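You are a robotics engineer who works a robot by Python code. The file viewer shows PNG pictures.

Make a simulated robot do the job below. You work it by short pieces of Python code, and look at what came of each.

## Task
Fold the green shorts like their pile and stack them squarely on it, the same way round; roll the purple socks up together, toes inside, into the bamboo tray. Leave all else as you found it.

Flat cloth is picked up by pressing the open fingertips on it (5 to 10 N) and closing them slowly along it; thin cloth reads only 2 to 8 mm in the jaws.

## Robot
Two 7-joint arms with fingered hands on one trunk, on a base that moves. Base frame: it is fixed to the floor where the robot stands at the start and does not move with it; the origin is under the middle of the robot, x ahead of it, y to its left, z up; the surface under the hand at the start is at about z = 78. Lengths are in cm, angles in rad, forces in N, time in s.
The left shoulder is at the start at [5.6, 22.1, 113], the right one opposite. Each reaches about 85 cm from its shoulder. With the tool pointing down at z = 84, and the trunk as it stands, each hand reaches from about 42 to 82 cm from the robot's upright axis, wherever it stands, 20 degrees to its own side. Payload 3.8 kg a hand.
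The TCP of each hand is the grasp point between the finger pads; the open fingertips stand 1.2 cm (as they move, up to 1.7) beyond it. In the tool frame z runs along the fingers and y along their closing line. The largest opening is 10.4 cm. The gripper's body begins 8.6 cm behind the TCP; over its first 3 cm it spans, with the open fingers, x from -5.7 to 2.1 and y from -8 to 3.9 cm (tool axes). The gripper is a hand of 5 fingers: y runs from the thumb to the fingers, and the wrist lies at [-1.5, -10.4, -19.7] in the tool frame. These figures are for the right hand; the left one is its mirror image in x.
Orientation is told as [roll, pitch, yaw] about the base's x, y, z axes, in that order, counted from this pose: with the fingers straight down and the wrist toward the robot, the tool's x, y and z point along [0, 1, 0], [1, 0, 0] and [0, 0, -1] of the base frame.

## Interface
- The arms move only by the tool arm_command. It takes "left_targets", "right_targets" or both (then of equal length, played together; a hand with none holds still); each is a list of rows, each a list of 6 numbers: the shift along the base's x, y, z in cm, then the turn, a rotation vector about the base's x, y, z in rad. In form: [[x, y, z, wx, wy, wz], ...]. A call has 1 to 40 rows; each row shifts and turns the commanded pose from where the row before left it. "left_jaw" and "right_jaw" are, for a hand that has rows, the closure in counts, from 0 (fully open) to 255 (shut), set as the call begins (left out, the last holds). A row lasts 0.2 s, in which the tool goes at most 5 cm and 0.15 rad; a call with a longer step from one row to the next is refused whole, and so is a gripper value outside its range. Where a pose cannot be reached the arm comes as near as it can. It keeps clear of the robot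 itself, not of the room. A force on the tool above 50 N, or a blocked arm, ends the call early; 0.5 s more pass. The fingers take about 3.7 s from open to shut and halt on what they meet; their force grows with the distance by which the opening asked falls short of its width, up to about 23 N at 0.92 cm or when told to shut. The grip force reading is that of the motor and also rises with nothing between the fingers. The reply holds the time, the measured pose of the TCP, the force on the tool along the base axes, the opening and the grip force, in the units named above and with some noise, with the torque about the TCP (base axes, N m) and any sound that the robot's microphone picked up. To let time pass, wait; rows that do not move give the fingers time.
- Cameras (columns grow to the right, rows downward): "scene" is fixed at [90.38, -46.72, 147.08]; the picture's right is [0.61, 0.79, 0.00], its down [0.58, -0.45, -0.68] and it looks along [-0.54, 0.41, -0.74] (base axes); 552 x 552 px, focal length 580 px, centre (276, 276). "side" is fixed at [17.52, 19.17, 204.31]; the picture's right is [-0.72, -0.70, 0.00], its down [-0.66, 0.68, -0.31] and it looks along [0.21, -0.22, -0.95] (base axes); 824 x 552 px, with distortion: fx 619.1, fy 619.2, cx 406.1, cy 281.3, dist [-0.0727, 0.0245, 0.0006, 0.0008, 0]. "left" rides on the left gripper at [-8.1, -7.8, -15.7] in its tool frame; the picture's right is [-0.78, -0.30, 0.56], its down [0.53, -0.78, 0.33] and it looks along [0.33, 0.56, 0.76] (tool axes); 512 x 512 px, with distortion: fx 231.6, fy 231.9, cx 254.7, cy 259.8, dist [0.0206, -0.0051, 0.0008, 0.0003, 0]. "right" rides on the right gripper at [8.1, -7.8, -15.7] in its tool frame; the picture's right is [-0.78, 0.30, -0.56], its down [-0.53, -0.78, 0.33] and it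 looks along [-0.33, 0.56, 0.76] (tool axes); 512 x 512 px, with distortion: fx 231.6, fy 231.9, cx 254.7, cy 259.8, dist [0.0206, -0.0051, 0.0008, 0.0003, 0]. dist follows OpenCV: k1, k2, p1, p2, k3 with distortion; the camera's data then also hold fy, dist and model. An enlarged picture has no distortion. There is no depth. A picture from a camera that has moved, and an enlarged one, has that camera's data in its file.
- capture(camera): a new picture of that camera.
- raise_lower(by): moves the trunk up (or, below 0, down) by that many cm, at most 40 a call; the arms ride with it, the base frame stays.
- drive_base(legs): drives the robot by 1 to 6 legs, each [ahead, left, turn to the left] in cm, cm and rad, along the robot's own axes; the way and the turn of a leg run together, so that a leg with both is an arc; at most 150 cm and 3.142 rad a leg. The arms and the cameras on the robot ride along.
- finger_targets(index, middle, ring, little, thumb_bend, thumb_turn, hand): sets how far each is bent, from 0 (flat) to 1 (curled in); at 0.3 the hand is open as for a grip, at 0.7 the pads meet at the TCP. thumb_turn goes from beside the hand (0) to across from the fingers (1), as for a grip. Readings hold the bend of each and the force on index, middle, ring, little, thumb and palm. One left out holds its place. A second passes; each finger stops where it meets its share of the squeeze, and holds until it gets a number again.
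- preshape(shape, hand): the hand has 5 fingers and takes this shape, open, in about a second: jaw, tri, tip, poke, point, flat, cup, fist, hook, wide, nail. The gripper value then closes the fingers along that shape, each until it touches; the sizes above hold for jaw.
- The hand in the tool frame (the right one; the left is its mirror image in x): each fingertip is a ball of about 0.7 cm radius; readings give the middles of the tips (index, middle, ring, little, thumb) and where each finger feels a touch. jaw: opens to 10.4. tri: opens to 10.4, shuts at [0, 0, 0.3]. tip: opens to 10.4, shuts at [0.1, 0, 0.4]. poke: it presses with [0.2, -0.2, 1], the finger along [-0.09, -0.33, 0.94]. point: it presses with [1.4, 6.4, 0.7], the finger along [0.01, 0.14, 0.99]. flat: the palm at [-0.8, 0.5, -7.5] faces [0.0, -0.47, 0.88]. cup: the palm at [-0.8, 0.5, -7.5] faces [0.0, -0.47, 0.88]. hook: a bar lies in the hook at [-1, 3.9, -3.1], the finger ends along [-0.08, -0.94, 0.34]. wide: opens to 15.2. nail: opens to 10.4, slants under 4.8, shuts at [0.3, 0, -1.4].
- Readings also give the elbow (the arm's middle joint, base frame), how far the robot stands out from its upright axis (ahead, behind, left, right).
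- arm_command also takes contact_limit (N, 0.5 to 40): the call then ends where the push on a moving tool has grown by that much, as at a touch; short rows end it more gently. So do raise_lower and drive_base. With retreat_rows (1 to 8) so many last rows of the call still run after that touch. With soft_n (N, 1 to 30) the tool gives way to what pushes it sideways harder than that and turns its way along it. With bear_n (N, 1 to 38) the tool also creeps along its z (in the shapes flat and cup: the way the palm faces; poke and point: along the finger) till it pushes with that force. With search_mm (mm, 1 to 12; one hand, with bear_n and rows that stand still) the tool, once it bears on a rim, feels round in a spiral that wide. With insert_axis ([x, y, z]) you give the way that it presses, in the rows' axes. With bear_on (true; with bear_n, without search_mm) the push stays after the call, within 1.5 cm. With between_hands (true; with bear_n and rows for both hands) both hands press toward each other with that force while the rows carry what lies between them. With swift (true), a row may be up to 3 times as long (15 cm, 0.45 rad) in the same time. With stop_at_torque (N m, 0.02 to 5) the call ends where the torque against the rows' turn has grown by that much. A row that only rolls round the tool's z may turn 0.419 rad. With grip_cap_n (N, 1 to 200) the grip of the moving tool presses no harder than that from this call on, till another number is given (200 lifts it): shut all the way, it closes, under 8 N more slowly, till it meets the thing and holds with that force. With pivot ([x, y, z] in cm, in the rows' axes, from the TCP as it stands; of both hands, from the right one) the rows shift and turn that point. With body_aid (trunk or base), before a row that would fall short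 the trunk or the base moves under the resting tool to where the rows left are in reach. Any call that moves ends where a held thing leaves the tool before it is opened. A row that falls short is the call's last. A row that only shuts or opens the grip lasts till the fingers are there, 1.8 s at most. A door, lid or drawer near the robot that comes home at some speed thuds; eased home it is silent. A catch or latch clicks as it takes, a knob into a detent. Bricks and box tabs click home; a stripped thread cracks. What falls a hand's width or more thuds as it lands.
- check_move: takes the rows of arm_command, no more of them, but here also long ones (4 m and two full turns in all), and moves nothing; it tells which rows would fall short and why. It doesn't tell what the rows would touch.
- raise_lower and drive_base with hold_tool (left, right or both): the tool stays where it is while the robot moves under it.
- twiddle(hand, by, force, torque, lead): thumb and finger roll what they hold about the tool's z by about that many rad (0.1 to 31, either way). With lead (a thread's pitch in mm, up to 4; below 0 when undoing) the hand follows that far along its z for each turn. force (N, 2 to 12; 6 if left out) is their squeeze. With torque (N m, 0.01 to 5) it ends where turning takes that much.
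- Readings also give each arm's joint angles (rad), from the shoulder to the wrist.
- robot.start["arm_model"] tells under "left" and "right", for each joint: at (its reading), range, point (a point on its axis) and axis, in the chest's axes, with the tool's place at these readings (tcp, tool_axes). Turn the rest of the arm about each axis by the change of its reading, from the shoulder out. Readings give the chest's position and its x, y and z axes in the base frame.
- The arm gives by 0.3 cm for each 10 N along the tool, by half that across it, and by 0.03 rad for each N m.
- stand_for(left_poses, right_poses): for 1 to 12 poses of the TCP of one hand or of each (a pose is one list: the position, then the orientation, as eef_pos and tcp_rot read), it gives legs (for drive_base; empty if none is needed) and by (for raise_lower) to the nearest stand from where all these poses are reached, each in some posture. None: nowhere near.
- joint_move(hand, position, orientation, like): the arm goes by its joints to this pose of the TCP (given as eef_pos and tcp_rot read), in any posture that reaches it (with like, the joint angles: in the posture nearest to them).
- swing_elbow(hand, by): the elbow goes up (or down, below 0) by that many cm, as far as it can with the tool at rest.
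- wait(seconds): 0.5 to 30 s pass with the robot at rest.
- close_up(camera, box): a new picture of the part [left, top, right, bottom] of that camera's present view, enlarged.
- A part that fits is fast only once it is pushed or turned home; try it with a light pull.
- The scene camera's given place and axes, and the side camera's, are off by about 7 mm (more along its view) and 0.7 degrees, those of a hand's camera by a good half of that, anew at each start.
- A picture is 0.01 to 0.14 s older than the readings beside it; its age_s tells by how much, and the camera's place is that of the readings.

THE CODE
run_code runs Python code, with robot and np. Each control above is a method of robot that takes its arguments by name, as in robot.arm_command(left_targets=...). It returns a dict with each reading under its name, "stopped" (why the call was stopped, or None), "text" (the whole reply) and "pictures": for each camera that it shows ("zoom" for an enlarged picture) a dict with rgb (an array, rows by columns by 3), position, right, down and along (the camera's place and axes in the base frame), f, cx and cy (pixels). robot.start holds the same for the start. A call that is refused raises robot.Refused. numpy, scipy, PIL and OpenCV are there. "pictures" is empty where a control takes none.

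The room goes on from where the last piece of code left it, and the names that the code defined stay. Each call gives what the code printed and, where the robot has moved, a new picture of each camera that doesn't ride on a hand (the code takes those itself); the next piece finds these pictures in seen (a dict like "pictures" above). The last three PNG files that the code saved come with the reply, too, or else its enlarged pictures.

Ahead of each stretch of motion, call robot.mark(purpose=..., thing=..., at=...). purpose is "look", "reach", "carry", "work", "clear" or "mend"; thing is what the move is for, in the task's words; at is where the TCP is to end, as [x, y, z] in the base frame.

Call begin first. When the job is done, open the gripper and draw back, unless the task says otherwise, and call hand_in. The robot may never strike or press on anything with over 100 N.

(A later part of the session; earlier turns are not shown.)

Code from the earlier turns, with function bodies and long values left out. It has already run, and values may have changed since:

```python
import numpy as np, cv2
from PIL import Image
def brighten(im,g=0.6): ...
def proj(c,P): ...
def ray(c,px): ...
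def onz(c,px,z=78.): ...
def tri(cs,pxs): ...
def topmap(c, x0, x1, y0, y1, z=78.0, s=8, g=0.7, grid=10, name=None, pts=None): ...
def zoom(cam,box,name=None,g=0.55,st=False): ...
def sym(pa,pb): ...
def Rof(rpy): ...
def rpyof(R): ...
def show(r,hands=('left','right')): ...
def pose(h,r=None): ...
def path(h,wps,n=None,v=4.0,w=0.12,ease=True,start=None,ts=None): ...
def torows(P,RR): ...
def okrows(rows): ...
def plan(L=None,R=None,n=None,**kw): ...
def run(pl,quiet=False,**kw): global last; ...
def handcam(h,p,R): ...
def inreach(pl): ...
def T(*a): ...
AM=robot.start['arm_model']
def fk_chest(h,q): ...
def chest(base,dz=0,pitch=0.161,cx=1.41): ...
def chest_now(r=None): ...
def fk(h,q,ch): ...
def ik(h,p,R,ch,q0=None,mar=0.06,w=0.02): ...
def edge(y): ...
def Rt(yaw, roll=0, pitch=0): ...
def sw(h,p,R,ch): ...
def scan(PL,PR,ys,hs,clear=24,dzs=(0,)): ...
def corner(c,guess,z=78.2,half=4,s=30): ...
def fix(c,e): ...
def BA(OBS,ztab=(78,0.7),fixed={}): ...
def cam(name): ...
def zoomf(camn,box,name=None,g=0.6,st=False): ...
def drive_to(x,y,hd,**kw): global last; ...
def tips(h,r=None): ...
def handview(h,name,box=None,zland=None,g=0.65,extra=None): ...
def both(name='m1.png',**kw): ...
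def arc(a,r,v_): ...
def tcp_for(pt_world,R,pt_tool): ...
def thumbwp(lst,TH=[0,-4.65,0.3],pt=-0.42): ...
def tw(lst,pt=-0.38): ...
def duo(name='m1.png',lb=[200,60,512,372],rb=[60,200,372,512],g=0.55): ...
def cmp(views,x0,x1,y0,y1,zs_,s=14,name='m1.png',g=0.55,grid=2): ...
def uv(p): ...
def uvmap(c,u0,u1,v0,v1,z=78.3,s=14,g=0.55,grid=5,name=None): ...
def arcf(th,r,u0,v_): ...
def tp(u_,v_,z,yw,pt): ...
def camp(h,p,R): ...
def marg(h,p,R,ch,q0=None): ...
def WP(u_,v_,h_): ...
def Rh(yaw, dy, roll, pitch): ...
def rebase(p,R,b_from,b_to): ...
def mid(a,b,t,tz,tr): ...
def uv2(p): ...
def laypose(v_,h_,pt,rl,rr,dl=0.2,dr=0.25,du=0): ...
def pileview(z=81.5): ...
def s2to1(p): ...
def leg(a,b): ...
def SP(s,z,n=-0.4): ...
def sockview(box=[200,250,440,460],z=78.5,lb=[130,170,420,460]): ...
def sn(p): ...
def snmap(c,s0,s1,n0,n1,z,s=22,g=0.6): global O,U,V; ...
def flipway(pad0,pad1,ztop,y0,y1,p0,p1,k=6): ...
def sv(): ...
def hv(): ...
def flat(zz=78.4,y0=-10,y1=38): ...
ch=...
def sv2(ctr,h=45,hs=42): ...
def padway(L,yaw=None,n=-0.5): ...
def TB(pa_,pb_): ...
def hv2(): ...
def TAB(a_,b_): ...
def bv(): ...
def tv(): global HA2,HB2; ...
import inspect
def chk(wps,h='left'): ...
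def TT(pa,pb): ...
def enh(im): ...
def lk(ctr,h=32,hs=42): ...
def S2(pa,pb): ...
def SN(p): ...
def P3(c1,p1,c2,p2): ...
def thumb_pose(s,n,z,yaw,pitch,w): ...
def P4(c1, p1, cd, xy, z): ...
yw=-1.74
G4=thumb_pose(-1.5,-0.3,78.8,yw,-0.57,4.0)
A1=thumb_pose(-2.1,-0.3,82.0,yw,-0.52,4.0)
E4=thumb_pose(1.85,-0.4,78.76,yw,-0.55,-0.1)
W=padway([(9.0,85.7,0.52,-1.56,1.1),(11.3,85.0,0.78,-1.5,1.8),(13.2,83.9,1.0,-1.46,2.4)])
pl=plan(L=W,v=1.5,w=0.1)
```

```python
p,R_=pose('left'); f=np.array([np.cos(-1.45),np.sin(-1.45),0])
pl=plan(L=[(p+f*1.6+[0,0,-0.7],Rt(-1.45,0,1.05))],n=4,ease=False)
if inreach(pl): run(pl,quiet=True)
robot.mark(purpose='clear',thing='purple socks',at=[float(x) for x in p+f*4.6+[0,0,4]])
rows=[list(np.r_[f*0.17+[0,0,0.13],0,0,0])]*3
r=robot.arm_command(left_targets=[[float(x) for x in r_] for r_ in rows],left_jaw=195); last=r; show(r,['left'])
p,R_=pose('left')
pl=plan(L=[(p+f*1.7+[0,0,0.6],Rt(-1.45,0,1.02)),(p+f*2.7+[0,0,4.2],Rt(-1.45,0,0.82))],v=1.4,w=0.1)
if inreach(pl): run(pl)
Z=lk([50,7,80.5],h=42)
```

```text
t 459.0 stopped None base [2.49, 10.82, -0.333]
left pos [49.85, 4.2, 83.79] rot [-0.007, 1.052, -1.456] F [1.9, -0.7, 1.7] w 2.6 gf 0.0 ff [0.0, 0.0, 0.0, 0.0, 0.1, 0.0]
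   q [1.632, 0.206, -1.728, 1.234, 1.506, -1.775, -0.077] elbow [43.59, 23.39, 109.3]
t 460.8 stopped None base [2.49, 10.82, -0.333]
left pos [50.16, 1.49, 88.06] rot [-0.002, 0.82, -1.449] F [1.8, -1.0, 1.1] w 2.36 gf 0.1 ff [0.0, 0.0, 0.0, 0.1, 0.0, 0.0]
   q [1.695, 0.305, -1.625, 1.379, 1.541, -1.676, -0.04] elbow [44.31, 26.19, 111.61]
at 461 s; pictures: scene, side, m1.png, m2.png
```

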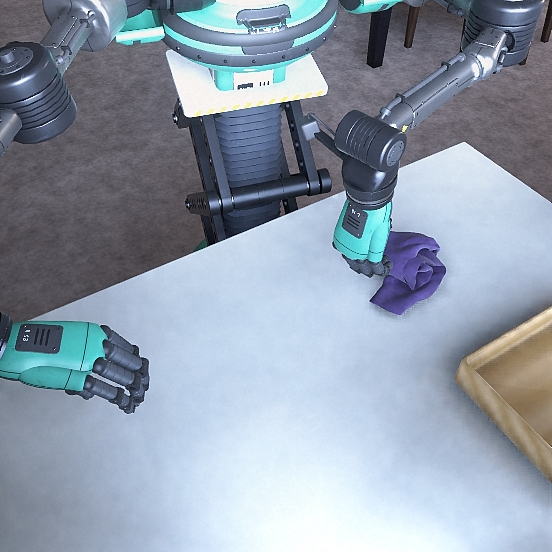

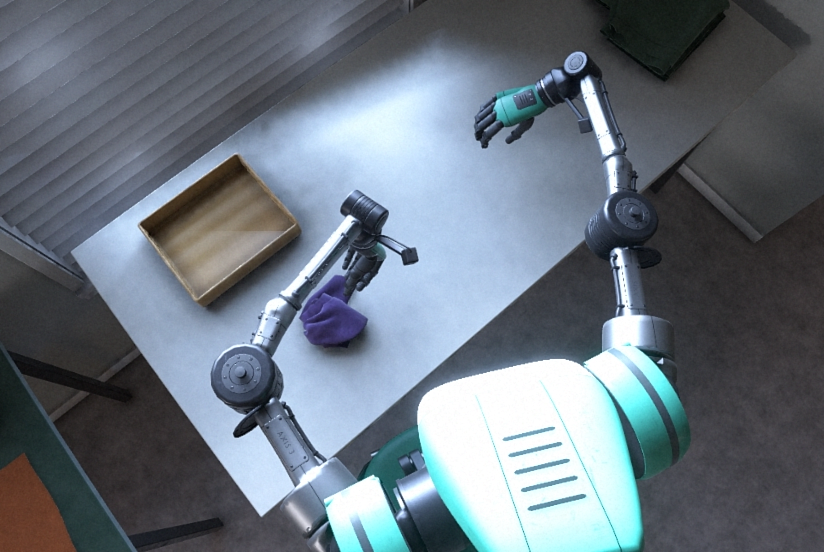

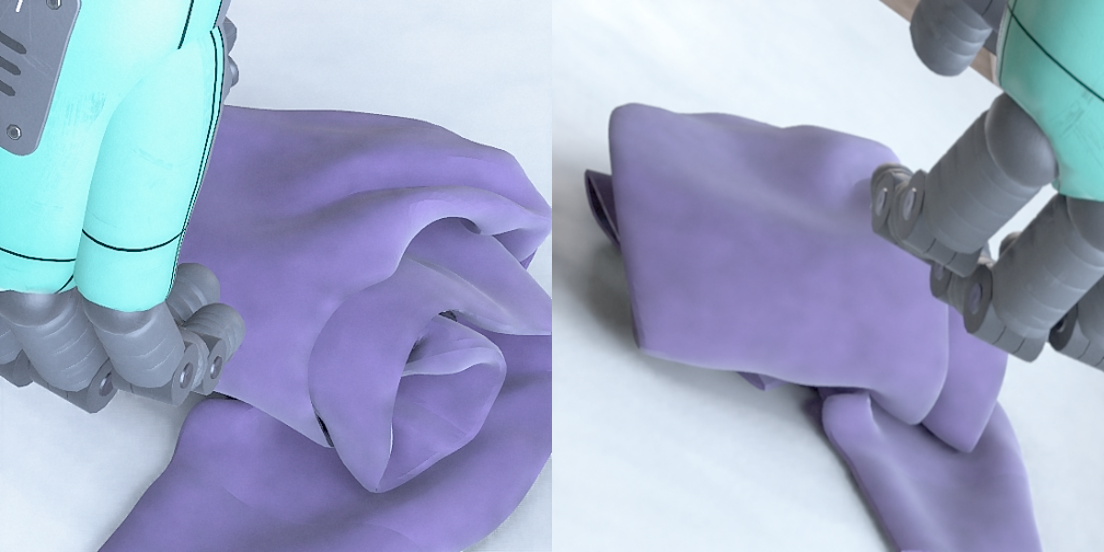

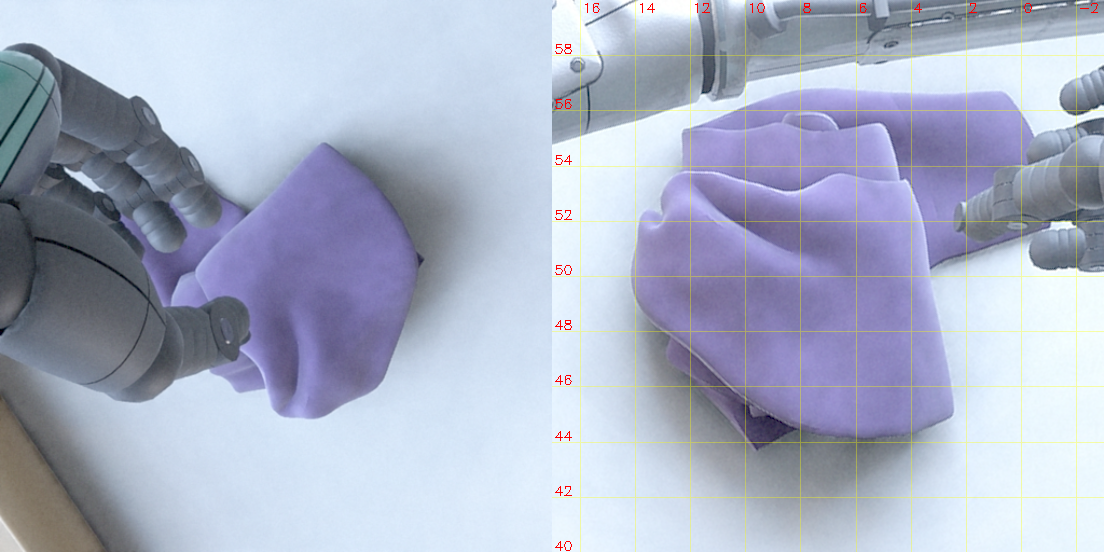

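```python
d=zoomf('side',[120,130,400,380]); 
Image.fromarray(topmap(d,40,98,-8,30,z=84,s=16,grid=2,g=0.55)).save('m2.png')
Sc=cam('scene'); u=proj(Sc,np.array([51,7,81.])); a=zoomf('scene',[u[0]-52,u[1]-52,u[0]+52,u[1]+52])
Rf=cam('right'); u=proj(Rf,np.array([50,6,81.])); b=zoomf('right',[u[0]-42,u[1]-42,u[0]+42,u[1]+42])
Image.fromarray(np.hstack([cv2.resize(brighten(a['rgb'],0.6),(640,640)),cv2.resize(brighten(b['rgb'],0.55),(640,640))])).save('m1.png')
print(last['text'][:1500])
```

```text
clock: 460.8
left_eef_pos: [50.16, 1.49, 88.06]
left_tcp_rot: [-0.002, 0.82, -1.449]
left_contact_force: [1.8, -1.0, 1.1]
left_ft_torque: [0.11, 0.21, 0.08]
left_grip_width: 2.36
left_gripper_force: 0.1
left_shape: jaw
left_bend: [0.61, 0.61, 0.61, 0.61, 0.62, 1.0]
left_finger forces: [0.0, 0.0, 0.0, 0.1, 0.0, 0.0]
left_fingertips: [[-0.69, 1.94, 0.42], [1.05, 1.85, 0.33], [2.8, 1.92, 0.01], [4.29, 2.21, -1.26], [-0.02, -2.01, 0.25]]
left_joint angles: [1.695, 0.305, -1.625, 1.379, 1.541, -1.676, -0.04]
left_elbow: [44.31, 26.19, 111.61]
right_eef_pos: [50.97, -41.7, 89.96]
right_tcp_rot: [0.003, -0.246, 1.037]
right_contact_force: [0.3, 0.1, 0.1]
right_ft_torque: [-0.02, 0.01, 0.0]
right_grip_width: 4.22
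right_gripper_force: 0.0
right_shape: jaw
right_bend: [0.53, 0.54, 0.54, 0.54, 0.55, 1.0]
right_finger forces: [0.0, 0.0, 0.0, 0.0, 0.0, 0.0]
right_fingertips: [[0.62, 2.9, 0.39], [-1.06, 2.78, 0.4], [-2.77, 2.9, 0.04], [-4.24, 3.11, -1.16], [0.0, -2.88, 0.29]]
right_joint angles: [1.588, 0.606, -1.375, 0.311, 2.313, -1.6, -1.695]
right_elbow: [20.1, -33.6, 109.59]
left joints allow a turn about the tool's z of: [1.047, -2.094]
trunk travel left (down, up): [-20.8, 24.9]
robot x, y, heading: [2.49, 10.82, -0.333]
stands out: [69.0, 38.0, 35.0, 55.0]
chest position: [4.26, 10.36, 113.46]
chest axes: [[0.9324, -0.3228, -0.1623], [0.3272, 0.945, 0.0001], [0.1533, -0.0532, 0.9867]]
stops so far: 1
at 461 s; pictures: m2.png, m1.png
```

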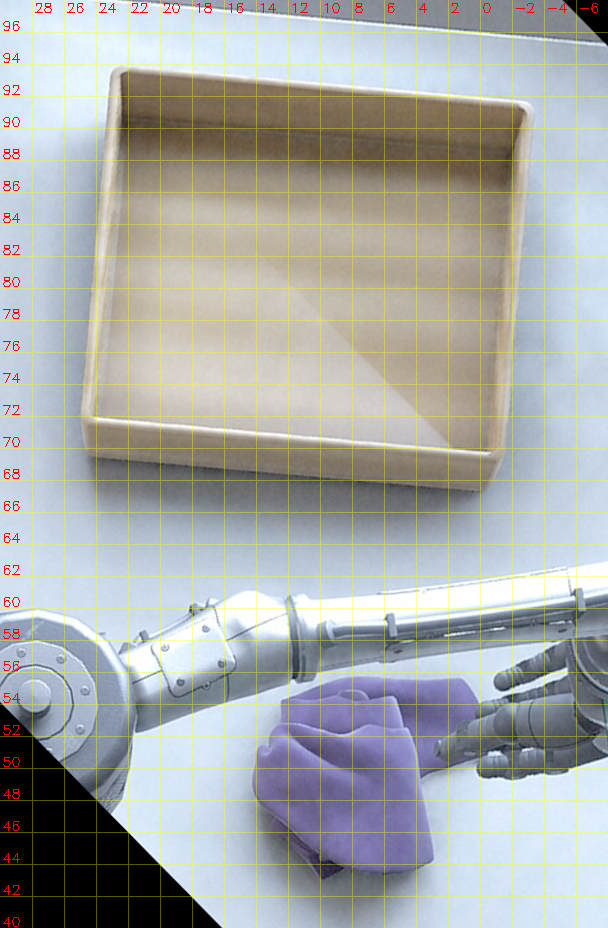

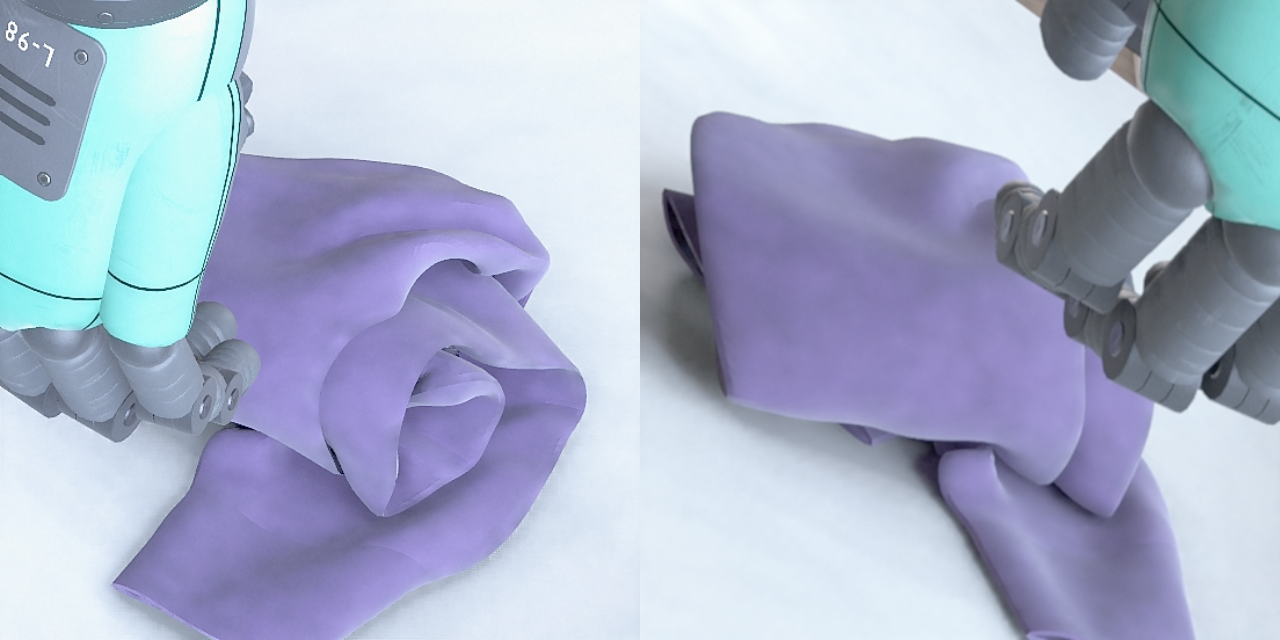

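```python
ch=chest() if len(inspect.signature(chest).parameters)==0 or True else None
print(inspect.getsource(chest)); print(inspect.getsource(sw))
print(np.round(AM['left']['range'],2))
q0=last['left_joint angles']
for P in ((78,12,83.5),(80,11,83.5),(82,11,83.5)):
  for yw_ in (-0.1,-0.6,-1.1,-1.66,-2.1,-2.6):
    out=[]
    for pt in (-0.55,0,0.4,0.7,1.0):
        e,s_,q=marg('left',P,Rt(yw_,0,pt),ch,q0); out.append('%4.1f/%4.1f'%(e,s_))
    print(P,yw_,out)
```

```text
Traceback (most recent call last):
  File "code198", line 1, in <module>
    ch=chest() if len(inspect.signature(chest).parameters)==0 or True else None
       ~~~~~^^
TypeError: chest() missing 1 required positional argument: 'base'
at 461 s; pictures: none, as the robot has not moved
```

```python
print(np.round(AM['left']['range'],2))
q0=last['left_joint angles']
for base in ((2.49,10.82,-0.333),(4.0,8.0,-0.65)):
  ch=chest(base); print(base)
  for P in ((78,12,83.5),(82,11,83.5)):
    for yw_ in (-0.1,-0.6,-1.1,-1.66,-2.1,-2.6):
      out=[]
      for pt in (-0.55,0,0.4,0.7,1.0):
        e,s_,q=marg('left',P,Rt(yw_,0,pt),ch,q0); out.append('%4.1f/%4.1f'%(e,s_))
      print(P,yw_,out)
```

```text
[[-1.15  2.97]
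 [-0.4   2.57]
 [-2.57  2.57]
 [ 0.03  2.51]
 [-2.86  2.86]
 [-2.01  2.01]
 [-3.    3.  ]]
(2.49, 10.82, -0.333)
(78, 12, 83.5) -0.1 [' 0.0/50.1', ' 0.0/56.1', ' 1.3/64.0', ' 5.7/70.6', '10.1/77.0']
(78, 12, 83.5) -0.6 [' 0.0/51.9', ' 0.0/57.4', ' 1.8/64.9', ' 6.0/71.1', '10.3/77.3']
(78, 12, 83.5) -1.1 [' 0.0/58.8', ' 0.0/61.2', ' 2.6/66.0', ' 5.6/70.5', ' 8.9/75.3']
(78, 12, 83.5) -1.66 [' 4.5/68.9', ' 3.2/66.8', ' 3.5/67.3', ' 4.4/68.7', ' 5.8/70.8']
(78, 12, 83.5) -2.1 [' 9.7/76.4', ' 6.1/71.1', ' 4.0/68.1', ' 3.1/66.7', ' 2.7/66.2']
(78, 12, 83.5) -2.6 ['14.7/83.0', ' 8.6/74.9', ' 4.3/68.5', ' 1.5/64.2', ' 0.0/60.9']
(82, 11, 83.5) -0.1 [' 0.0/53.9', ' 0.0/60.2', ' 4.1/68.1', ' 8.4/74.7', '12.8/81.1']
(82, 11, 83.5) -0.6 [' 0.0/55.8', ' 0.0/61.5', ' 4.6/69.0', ' 8.8/75.2', '13.0/81.4']
(82, 11, 83.5) -1.1 [' 0.3/62.6', ' 2.2/65.2', ' 5.4/70.1', ' 8.4/74.6', '11.6/79.4']
(82, 11, 83.5) -1.66 [' 7.1/72.7', ' 5.9/70.9', ' 6.3/71.4', ' 7.2/72.8', ' 8.5/74.8']
(82, 11, 83.5) -2.1 ['12.3/80.4', ' 8.8/75.2', ' 6.8/72.2', ' 5.8/70.7', ' 5.5/70.2']
(82, 11, 83.5) -2.6 ['17.4/87.0', '11.3/79.0', ' 7.1/72.6', ' 4.2/68.3', ' 2.0/64.9']
(4.0, 8.0, -0.65)
(78, 12, 83.5) -0.1 [' 0.0/42.2', ' 0.0/47.9', ' 0.0/55.8', ' 0.2/62.4', ' 4.6/68.9']
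(78, 12, 83.5) -0.6 [' 0.0/45.2', ' 0.0/49.7', ' 0.0/56.7', ' 0.4/62.7', ' 4.5/68.8']
(78, 12, 83.5) -1.1 [' 0.0/52.8', ' 0.0/53.9', ' 0.0/57.9', ' 0.0/61.9', ' 2.9/66.4']
(78, 12, 83.5) -1.66 [' 0.5/62.9', ' 0.0/59.6', ' 0.0/59.1', ' 0.0/59.9', ' 0.0/61.6']
(78, 12, 83.5) -2.1 [' 5.4/70.0', ' 1.1/63.7', ' 0.0/59.8', ' 0.0/57.9', ' 0.0/57.0']
(78, 12, 83.5) -2.6 [' 9.9/75.8', ' 3.4/67.1', ' 0.0/60.2', ' 0.0/55.5', ' 0.0/51.8']
(82, 11, 83.5) -0.1 [' 0.0/45.9', ' 0.0/51.9', ' 0.0/59.9', ' 2.9/66.5', ' 7.4/73.0']
(82, 11, 83.5) -0.6 [' 0.0/48.9', ' 0.0/53.7', ' 0.0/60.8', ' 3.1/66.8', ' 7.3/72.8']
(82, 11, 83.5) -1.1 [' 0.0/56.4', ' 0.0/57.9', ' 0.0/61.9', ' 2.6/66.0', ' 5.6/70.5']
(82, 11, 83.5) -1.66 [' 3.0/66.5', ' 1.0/63.6', ' 0.7/63.2', ' 1.3/64.0', ' 2.4/65.7']
(82, 11, 83.5) -2.1 [' 8.0/73.7', ' 3.8/67.7', ' 1.2/63.9', ' 0.0/61.9', ' 0.0/61.0']
(82, 11, 83.5) -2.6 ['12.6/79.7', ' 6.1/71.1', ' 1.5/64.3', ' 0.0/59.6', ' 0.0/55.8']
at 461 s; pictures: none, as the robot has not moved
```

```python
import time
T0=np.array([49.25,14.1,77.6]); FT=-1.42; F=np.array([np.cos(FT),np.sin(FT),0]); N=np.array([-np.sin(FT),np.cos(FT),0])
yw=-1.42
G5=thumb_pose(-1.5,0,78.8,yw,-0.5,7.4); E5=thumb_pose(5.9,0,78.78,yw,-0.55,0.2)
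A5=thumb_pose(-2.0,0,83.0,yw,-0.45,7.4)
base=[A5,G5,E5]+padway([(7.0,82,-0.3,yw,0),(8.5,85,0.1,yw,0),(10.5,86.5,0.6,yw,0),(12,87.5,1.0,yw,0)])
for yf,P in ((-2.55,(80,14)),(-2.45,(79,14)),(-2.65,(80.5,13.5))):
    f=np.array([np.cos(yf),np.sin(yf)]); P=np.array(P,float)
    W=base+[((56,6,93),Rt(-1.8,0,1.0)),((68,11,96),Rt(yf+0.15,0,1.0)),((*(P+f*2),95),Rt(yf,0,1.0)),((*(P-f*1.5),86.5),Rt(yf,0,1.0)),((*P,83),Rt(yf,0,1.05)),((*(P+f*3.2),87.5),Rt(yf,0,0.95))]
    print(yf,chk(W))
```

```text
-2.55 every row is in reach
left fingertips at the last pose, as now bent (base frame): [[76.4, 12.3, 85.7], [77.3, 10.9, 85.7], [77.9, 9.3, 85.8], [77.8, 7.4, 86.4], [78.5, 13.0, 88.9]]
-2.45 every row is in reach
left fingertips at the last pose, as now bent (base frame): [[75.5, 12.0, 85.7], [76.6, 10.7, 85.7], [77.4, 9.1, 85.8], [77.5, 7.2, 86.4], [77.6, 12.9, 88.9]]
-2.65 every row is in reach
left fingertips at the last pose, as now bent (base frame): [[76.7, 12.2, 85.7], [77.5, 10.7, 85.7], [78.0, 9.0, 85.8], [77.7, 7.1, 86.4], [78.9, 12.7, 88.9]]
at 461 s; pictures: scene, side
```

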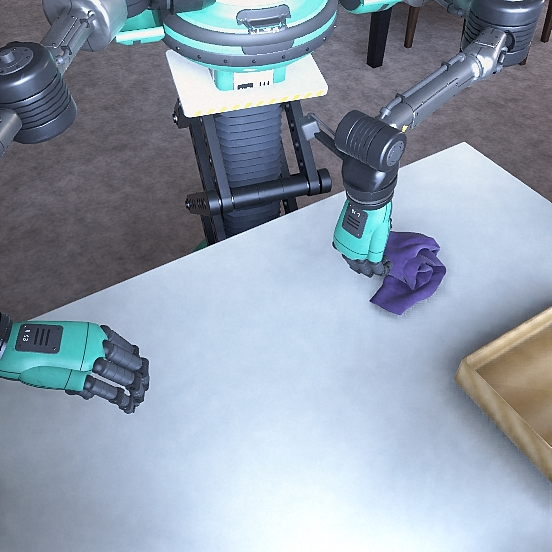

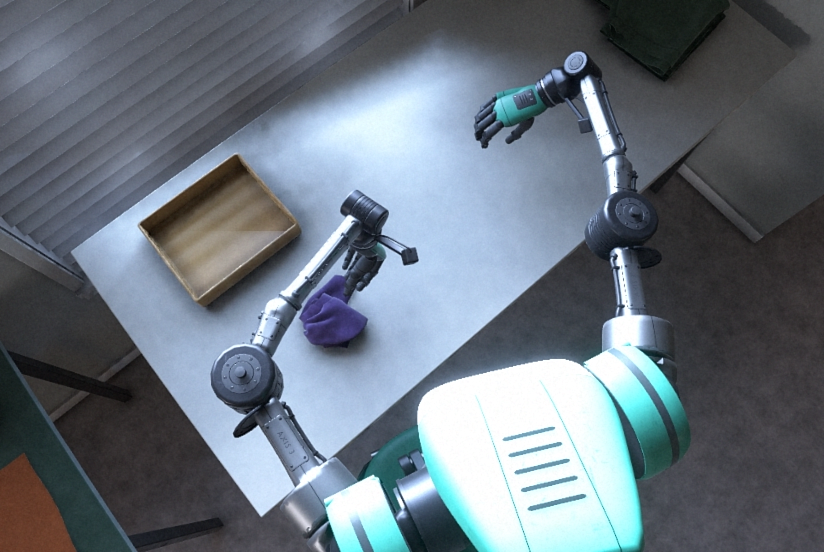

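```python
W=padway([(9.0,89.2,0.4,yw,0),(4.2,88.3,-0.15,yw,0)])+[thumb_pose(-2.1,0,83.6,yw,-0.47,7.4)]
robot.mark(purpose='reach',thing='purple socks',at=[float(x) for x in G5[0]])
pl=plan(L=W,v=2.2,w=0.135); print(len(pl['left_targets']))
if inreach(pl):
    run(pl,left_jaw=71)
    w_=last['left_grip_width']
    G5=thumb_pose(-1.6,0,79.3,yw,-0.52,w_)
    pl=plan(L=[G5],n=5,ease=False)
    if inreach(pl): run(pl,contact_limit=4)
for t in tips('left'): print(SN(t))
Z=lk([50,8,80.5],h=45,hs=52)
```

```text
13
t 463.8 stopped None base [2.49, 10.82, -0.333]
left pos [49.49, 12.38, 85.85] rot [0.0, -0.471, -1.42] F [-0.7, -0.2, -0.5] w 7.54 gf 0.0 ff [0.0, 0.0, 0.1, 0.1, 0.0, 0.1]
   q [1.045, 1.461, -1.302, 2.108, 2.433, -0.4, -1.299] elbow [29.5, 55.42, 109.61]
t 465.7 stopped None base [2.49, 10.82, -0.333]
left pos [49.57, 11.83, 81.82] rot [-0.002, -0.519, -1.422] F [-0.6, -0.1, -0.4] w 7.54 gf 0.1 ff [0.1, 0.0, 0.0, 0.1, 0.1, 0.0]
   q [0.883, 1.386, -1.246, 2.018, 2.655, -0.377, -1.614] elbow [30.21, 54.58, 107.39]
[49.6  7.7 83.7] s 6.4 n -0.6
[51.2  8.  83.7] s 6.4 n 1.0
[52.9  8.4 84.1] s 6.2 n 2.8
[54.2  9.2 85.2] s 5.5 n 4.2
[49.  15.6 79.3] s -1.5 n -0.0
at 466 s; pictures: scene, side, m1.png, m2.png
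```

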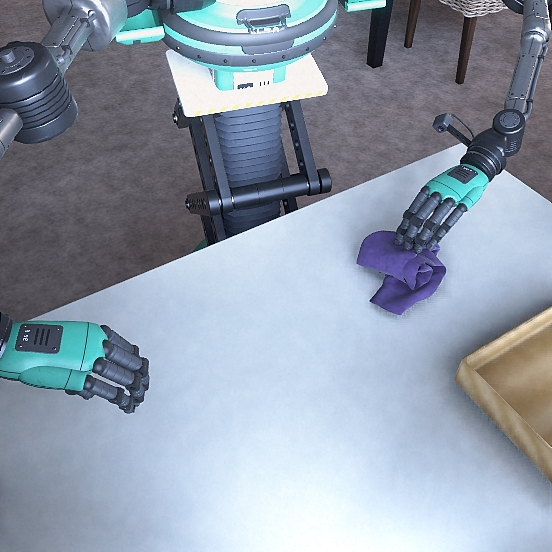

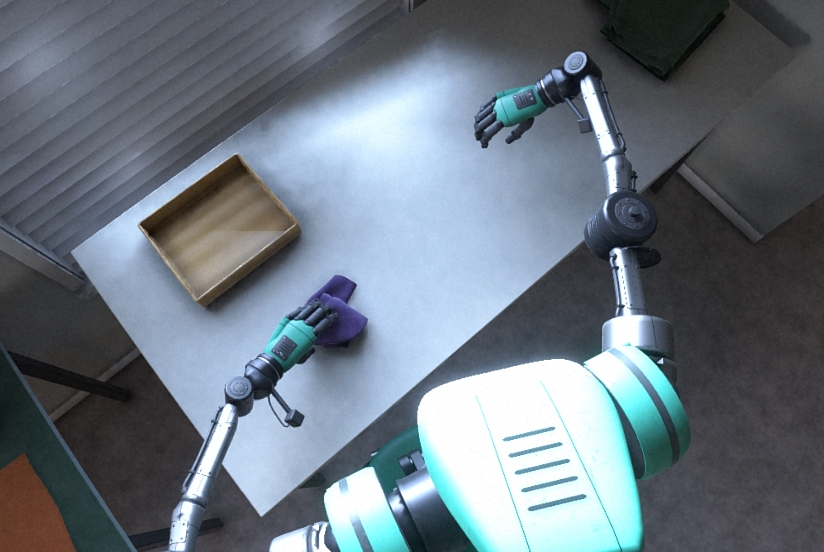

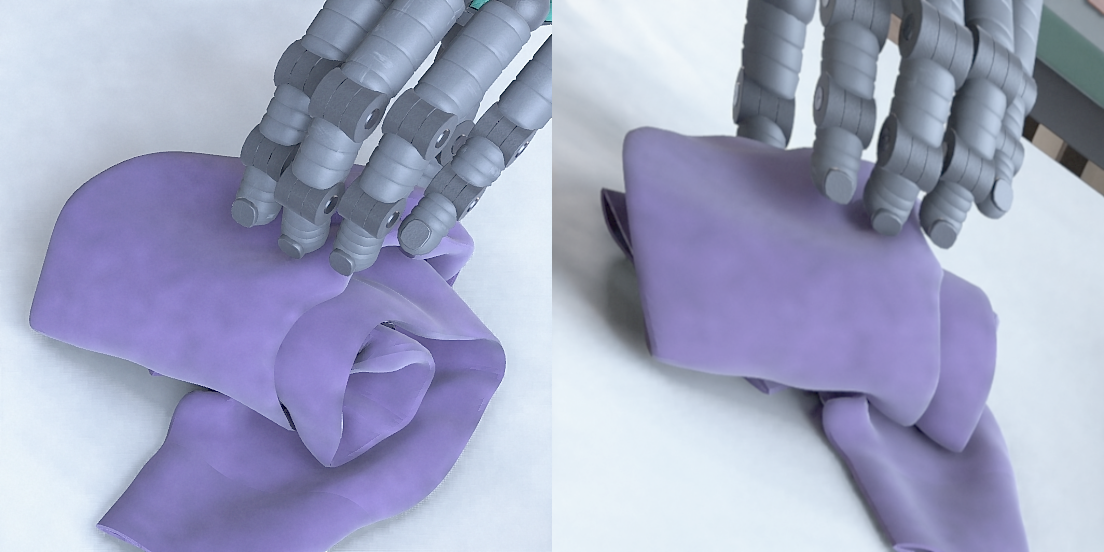

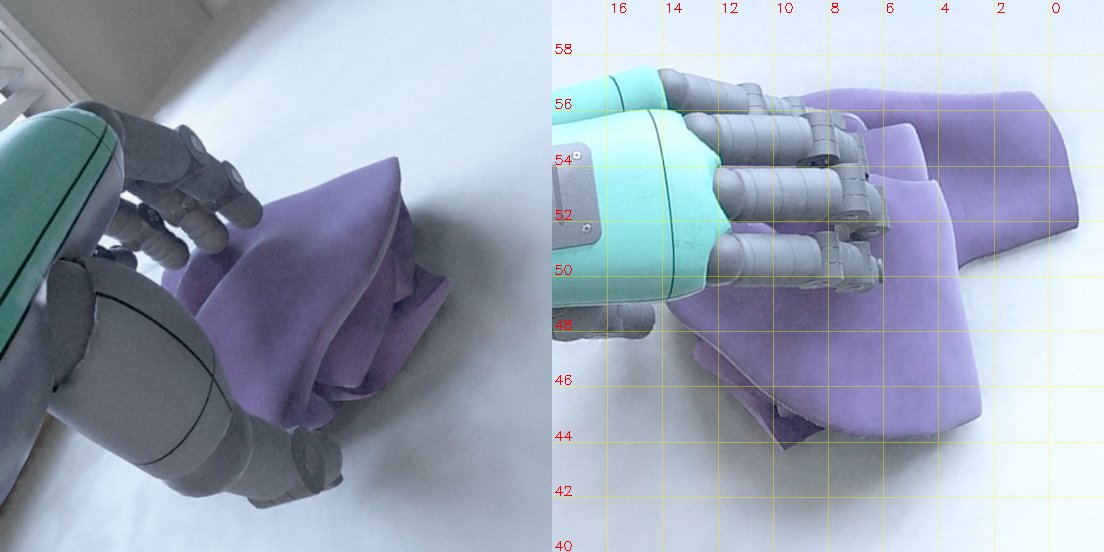

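```python
pl=plan(L=[thumb_pose(-1.4,0.05,78.75,yw,-0.52,7.54)],n=2,ease=False)
if inreach(pl): run(pl,contact_limit=3)
print(SN(tips('left')[4]))
robot.mark(purpose='reach',thing='purple socks',at=[float(x) for x in E5[0]])
H5=thumb_pose(2.2,0.1,78.76,yw,-0.58,4.0)
pl=plan(L=[H5],n=6,ease=False)
if inreach(pl): run(pl,left_jaw=157)
for t in tips('left'): print(SN(t))
Z=lk([50,8,80.5],h=45,hs=52)
```

```text
t 466.8 stopped None base [2.49, 10.82, -0.333]
left pos [49.72, 11.72, 81.35] rot [-0.002, -0.519, -1.422] F [-0.2, 0.0, -0.5] w 7.54 gf 0.0 ff [0.0, 0.0, 0.0, 0.1, 0.0, 0.0]
   q [0.874, 1.372, -1.246, 2.002, 2.655, -0.377, -1.625] elbow [30.31, 54.5, 107.02]
[49.2 15.5 78.8] s -1.4 n 0.1
t 468.7 stopped None base [2.49, 10.82, -0.333]
left pos [49.98, 9.72, 80.59] rot [-0.002, -0.579, -1.41] F [-0.4, -0.2, 0.4] w 2.75 gf 2.8 ff [0.0, 0.0, 0.0, 0.0, 0.0, 0.1]
   q [0.616, 1.274, -0.986, 1.963, 2.602, -0.374, -1.635] elbow [29.99, 53.71, 103.71]
[49.6  8.1 81.3] s 6.0 n -0.5
[51.4  8.2 81.3] s 6.2 n 1.2
[52.9  8.8 81.5] s 5.8 n 2.9
[54.3  9.5 82.5] s 5.3 n 4.3
[49.7 11.  79.7] s 3.1 n -0.1
at 469 s; pictures: scene, side, m1.png, m2.png
```

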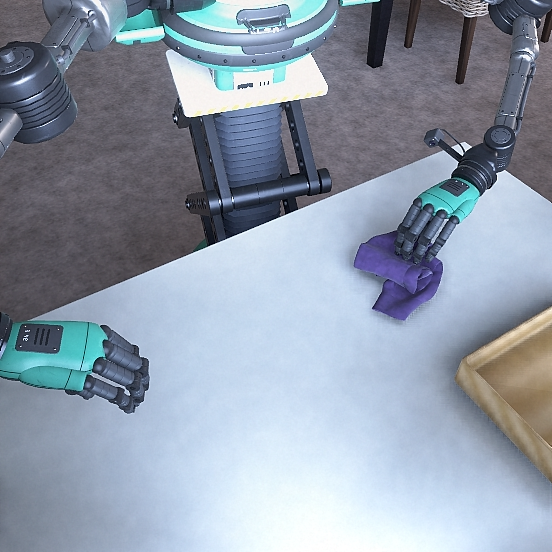

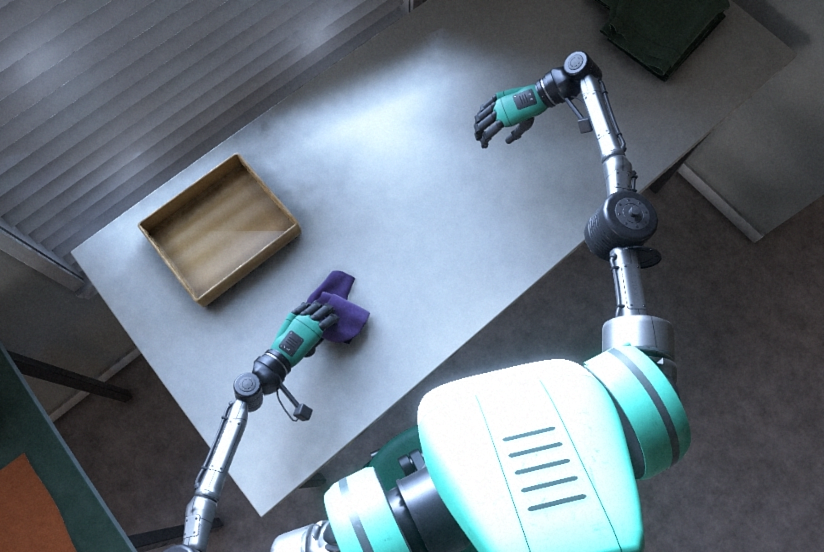

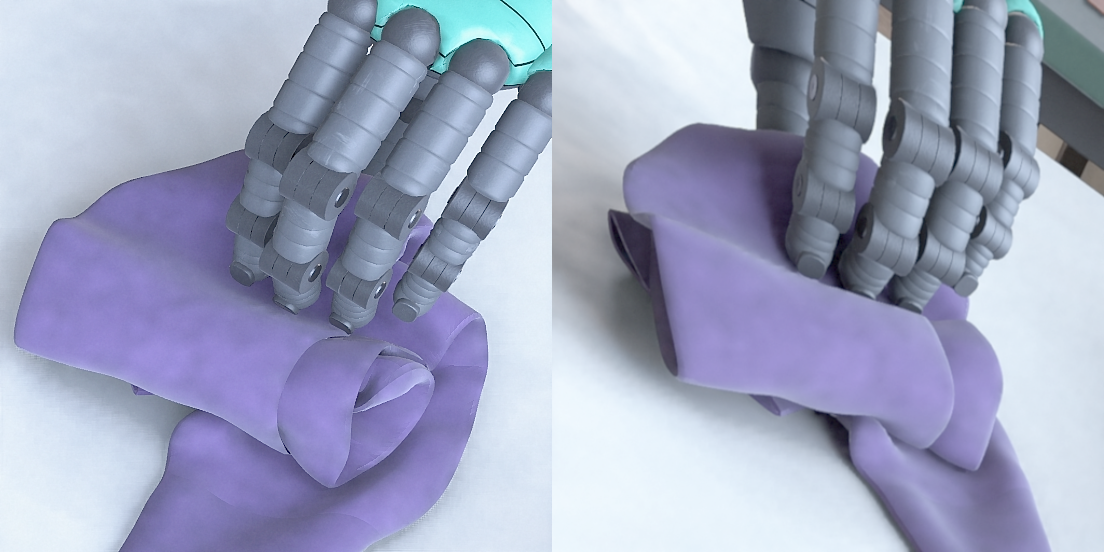

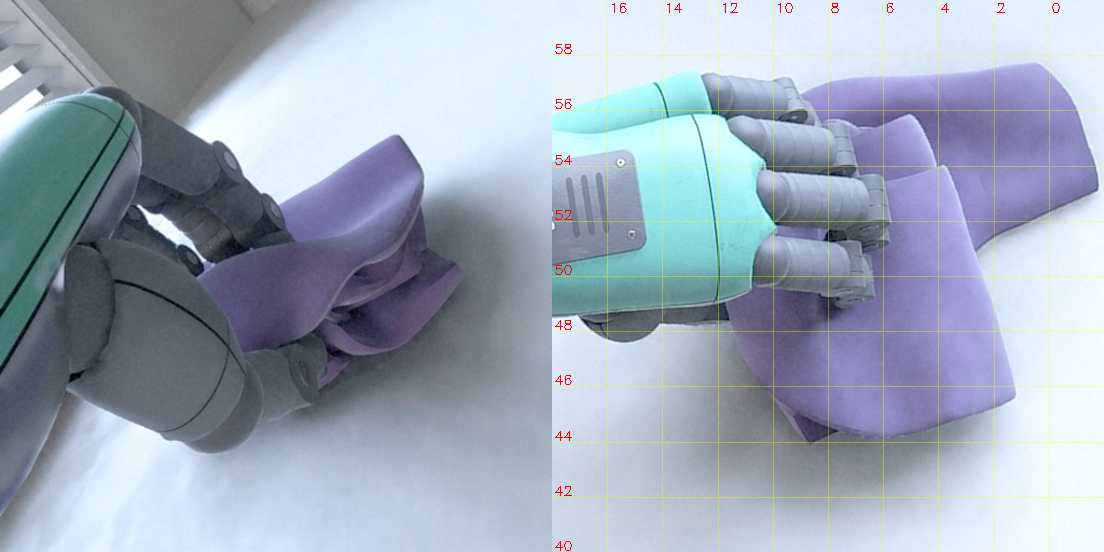

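```python
print(last['text'][:900])
Lf=cam('left'); u=proj(Lf,tips('left')[4]); print(u); c=zoomf('left',[u[0]-45,u[1]-55,u[0]+75,u[1]+65])
S=cam('side'); u=proj(S,np.array([49,10,80.])); d=zoomf('side',[u[0]-60,u[1]-40,u[0]+60,u[1]+40])
im=cv2.resize(brighten(c['rgb'],0.42),(768,768))
for t in tips('left'):
    q=proj(c,t)*768/c['rgb'].shape[0]; cv2.circle(im,(int(q[0]),int(q[1])),4,(255,0,0),-1)
Image.fromarray(im).save('m1.png'); Image.fromarray(brighten(d['rgb'],0.45)).save('m2.png')
```

```text
clock: 468.7
left_eef_pos: [49.98, 9.72, 80.59]
left_tcp_rot: [-0.002, -0.579, -1.41]
left_contact_force: [-0.4, -0.2, 0.4]
left_ft_torque: [-0.01, -0.03, 0.05]
left_grip_width: 2.75
left_gripper_force: 2.8
left_shape: jaw
left_bend: [0.63, 0.62, 0.63, 0.64, 0.6, 1.0]
left_finger forces: [0.0, 0.0, 0.0, 0.0, 0.0, 0.1]
left_fingertips: [[-0.61, 1.7, 0.25], [1.15, 1.84, 0.41], [2.78, 1.63, -0.03], [4.26, 1.82, -1.12], [-0.11, -1.65, 0.03]]
left_joint angles: [0.616, 1.274, -0.986, 1.963, 2.602, -0.374, -1.635]
left_elbow: [29.99, 53.71, 103.71]
right_eef_pos: [50.97, -41.68, 89.99]
right_tcp_rot: [0.003, -0.246, 1.037]
right_contact_force: [0.1, 0.1, 0.0]
right_ft_torque: [-0.02, 0.0, -0.02]
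right_grip_width: 4.22
right_gripper_force: 0.1
right_shape: jaw
right_bend: [0.53, 0.54, 0.54, 0.54, 0.55, 1.0]
right_finger forces: [0.0, 0.0, 0.1, 0.0, 0.1, 0.1]
right_fingertips: [[0.62, 2.9, 0.39]
[263.75403982 317.72361987]
at 469 s; pictures: m1.png, m2.png
```

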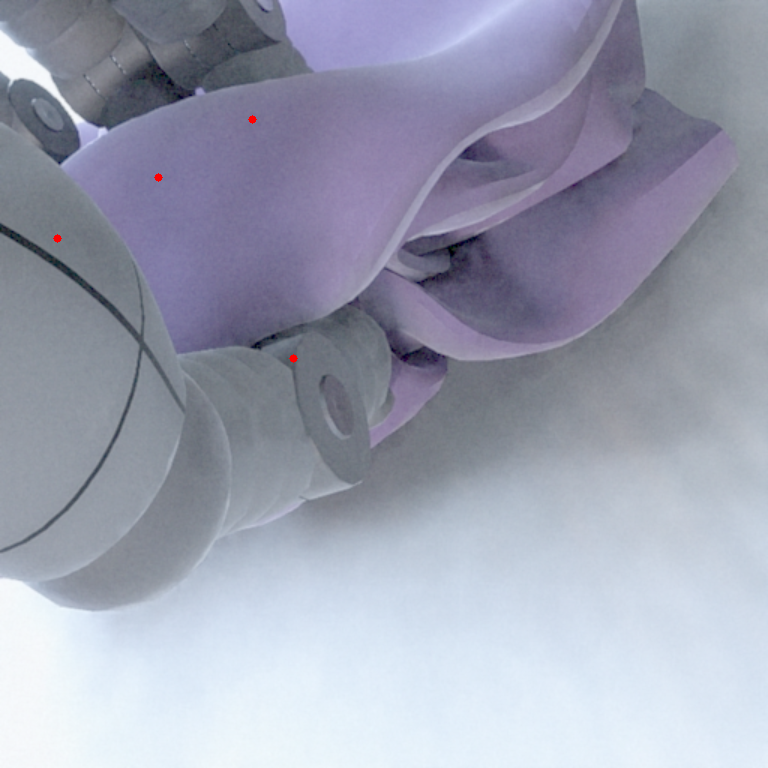

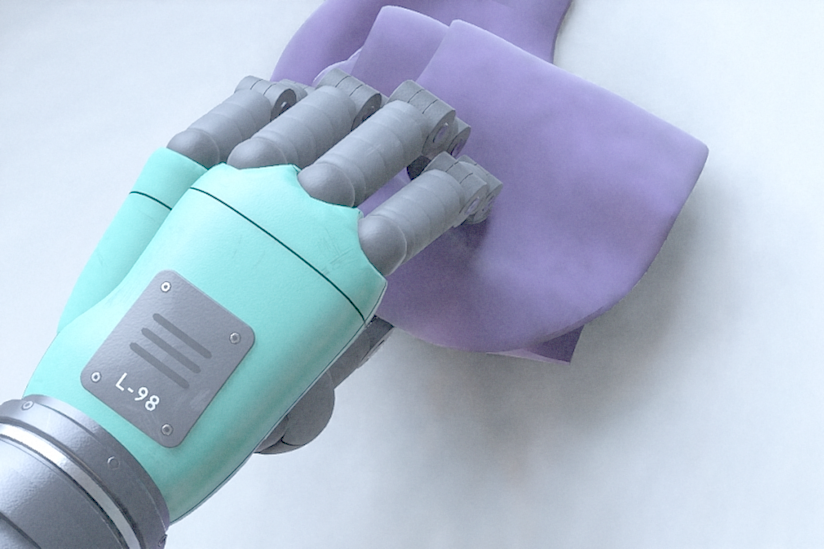

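```python
Q=thumb_pose(2.7,0.1,79.05,-1.40,-0.66,5.8)
robot.mark(purpose='mend',thing='purple socks',at=[float(x) for x in Q[0]])
pl=plan(L=[Q],n=5,ease=False); pl['left_targets']+=[[0.]*6]
if inreach(pl): run(pl,left_jaw=110)
for t in tips('left'): print(SN(t))
Z=lk([50,7,80.5],h=45,hs=52)
```

```text
t 470.3 stopped None base [2.49, 10.82, -0.333]
left pos [50.22, 8.73, 81.54] rot [0.009, -0.66, -1.409] F [-0.8, 0.3, 0.1] w 5.87 gf 0.1 ff [0.0, 0.0, 0.1, 0.1, 0.0, 0.0]
   q [0.419, 1.204, -0.766, 1.951, 2.601, -0.407, -1.686] elbow [28.79, 53.4, 101.52]
[50.1  5.6 83.4] s 8.5 n -0.4
[51.8  5.8 83.4] s 8.5 n 1.3
[53.5  6.3 83.8] s 8.4 n 3.0
[54.8  7.2 84.9] s 7.7 n 4.5
[49.7 11.5 78.9] s 2.6 n 0.1
at 471 s; pictures: scene, side, m1.png, m2.png
```

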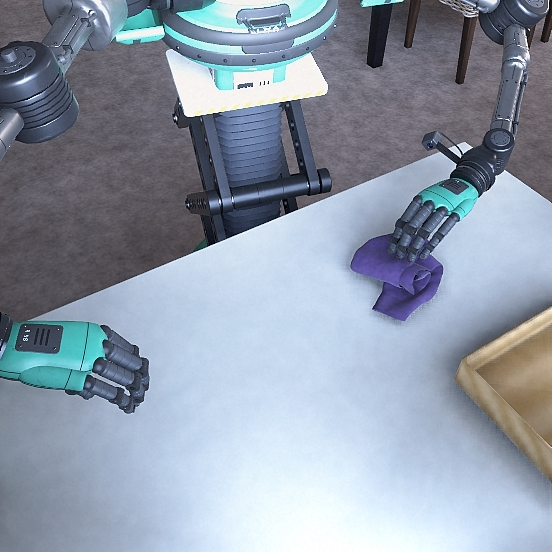

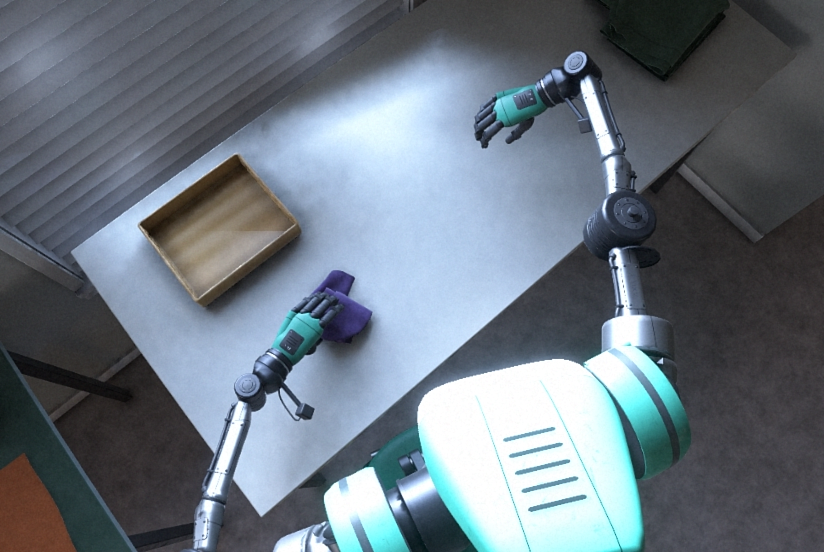

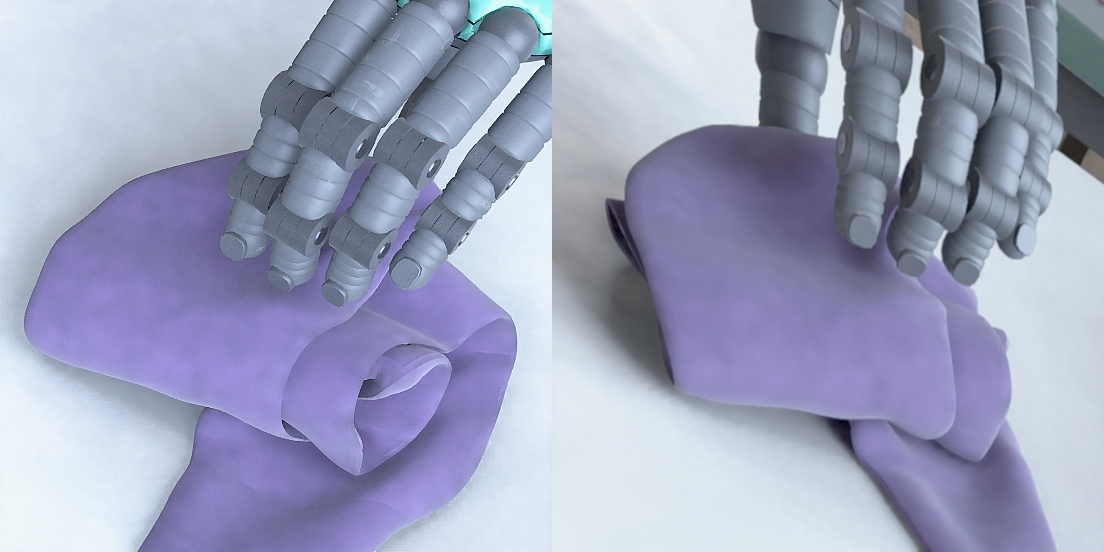

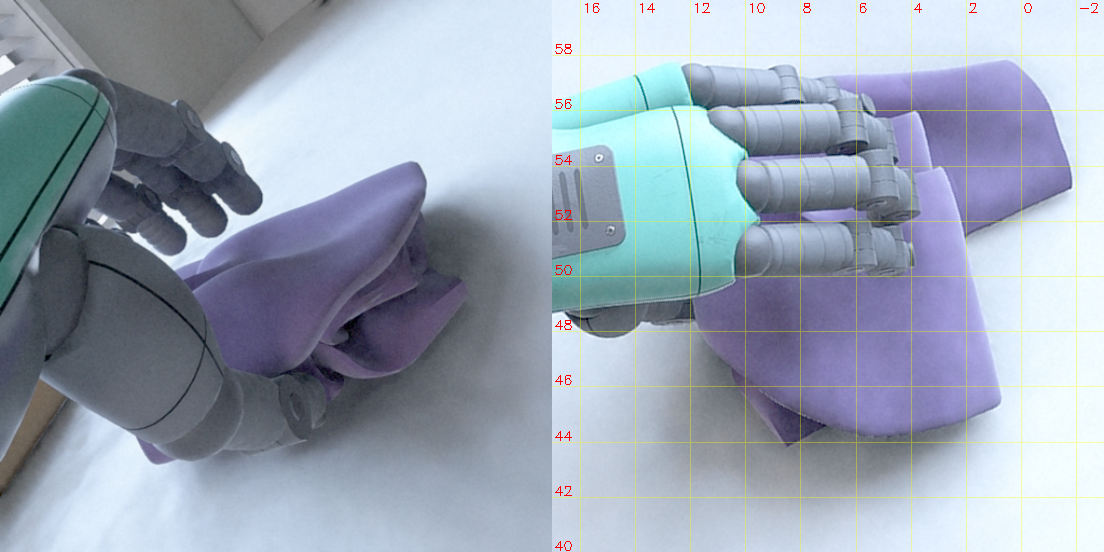

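```python
yw=-1.40
M=thumb_pose(5.0,0.15,78.76,yw,-0.66,3.0); E5=thumb_pose(7.0,0.2,78.8,yw,-0.56,0.3)
robot.mark(purpose='reach',thing='purple socks',at=[float(x) for x in E5[0]])
p1=plan(L=[M],n=4,ease=False); p2=plan(L=[E5],n=5,ease=False,start=M)
pl={'left_targets':p1['left_targets']+p2['left_targets']+[[0.]*6]*3}
if inreach(pl): run(pl,left_jaw=255)
for t in tips('left'): print(SN(t))
Z=lk([50,7,80.5],h=45,hs=52)
```

```text
t 473.4 stopped None base [2.49, 10.81, -0.333]
left pos [50.7, 6.48, 79.93] rot [-0.003, -0.567, -1.398] F [-0.6, -0.5, 6.8] w 0.3 gf 22.8 ff [0.1, 0.0, 0.0, 0.0, 0.0, 0.1]
   q [0.581, 1.136, -0.904, 1.927, 2.229, -0.367, -1.307] elbow [30.71, 51.58, 100.3]
[50.3  5.4 80. ] s 8.8 n -0.3
[51.9  5.8 80.1] s 8.6 n 1.4
[53.4  6.8 79.9] s 7.9 n 3.1
[54.8  7.5 81.2] s 7.4 n 4.5
[50.3  7.6 78.9] s 6.6 n 0.1
at 474 s; pictures: scene, side, m1.png, m2.png
```

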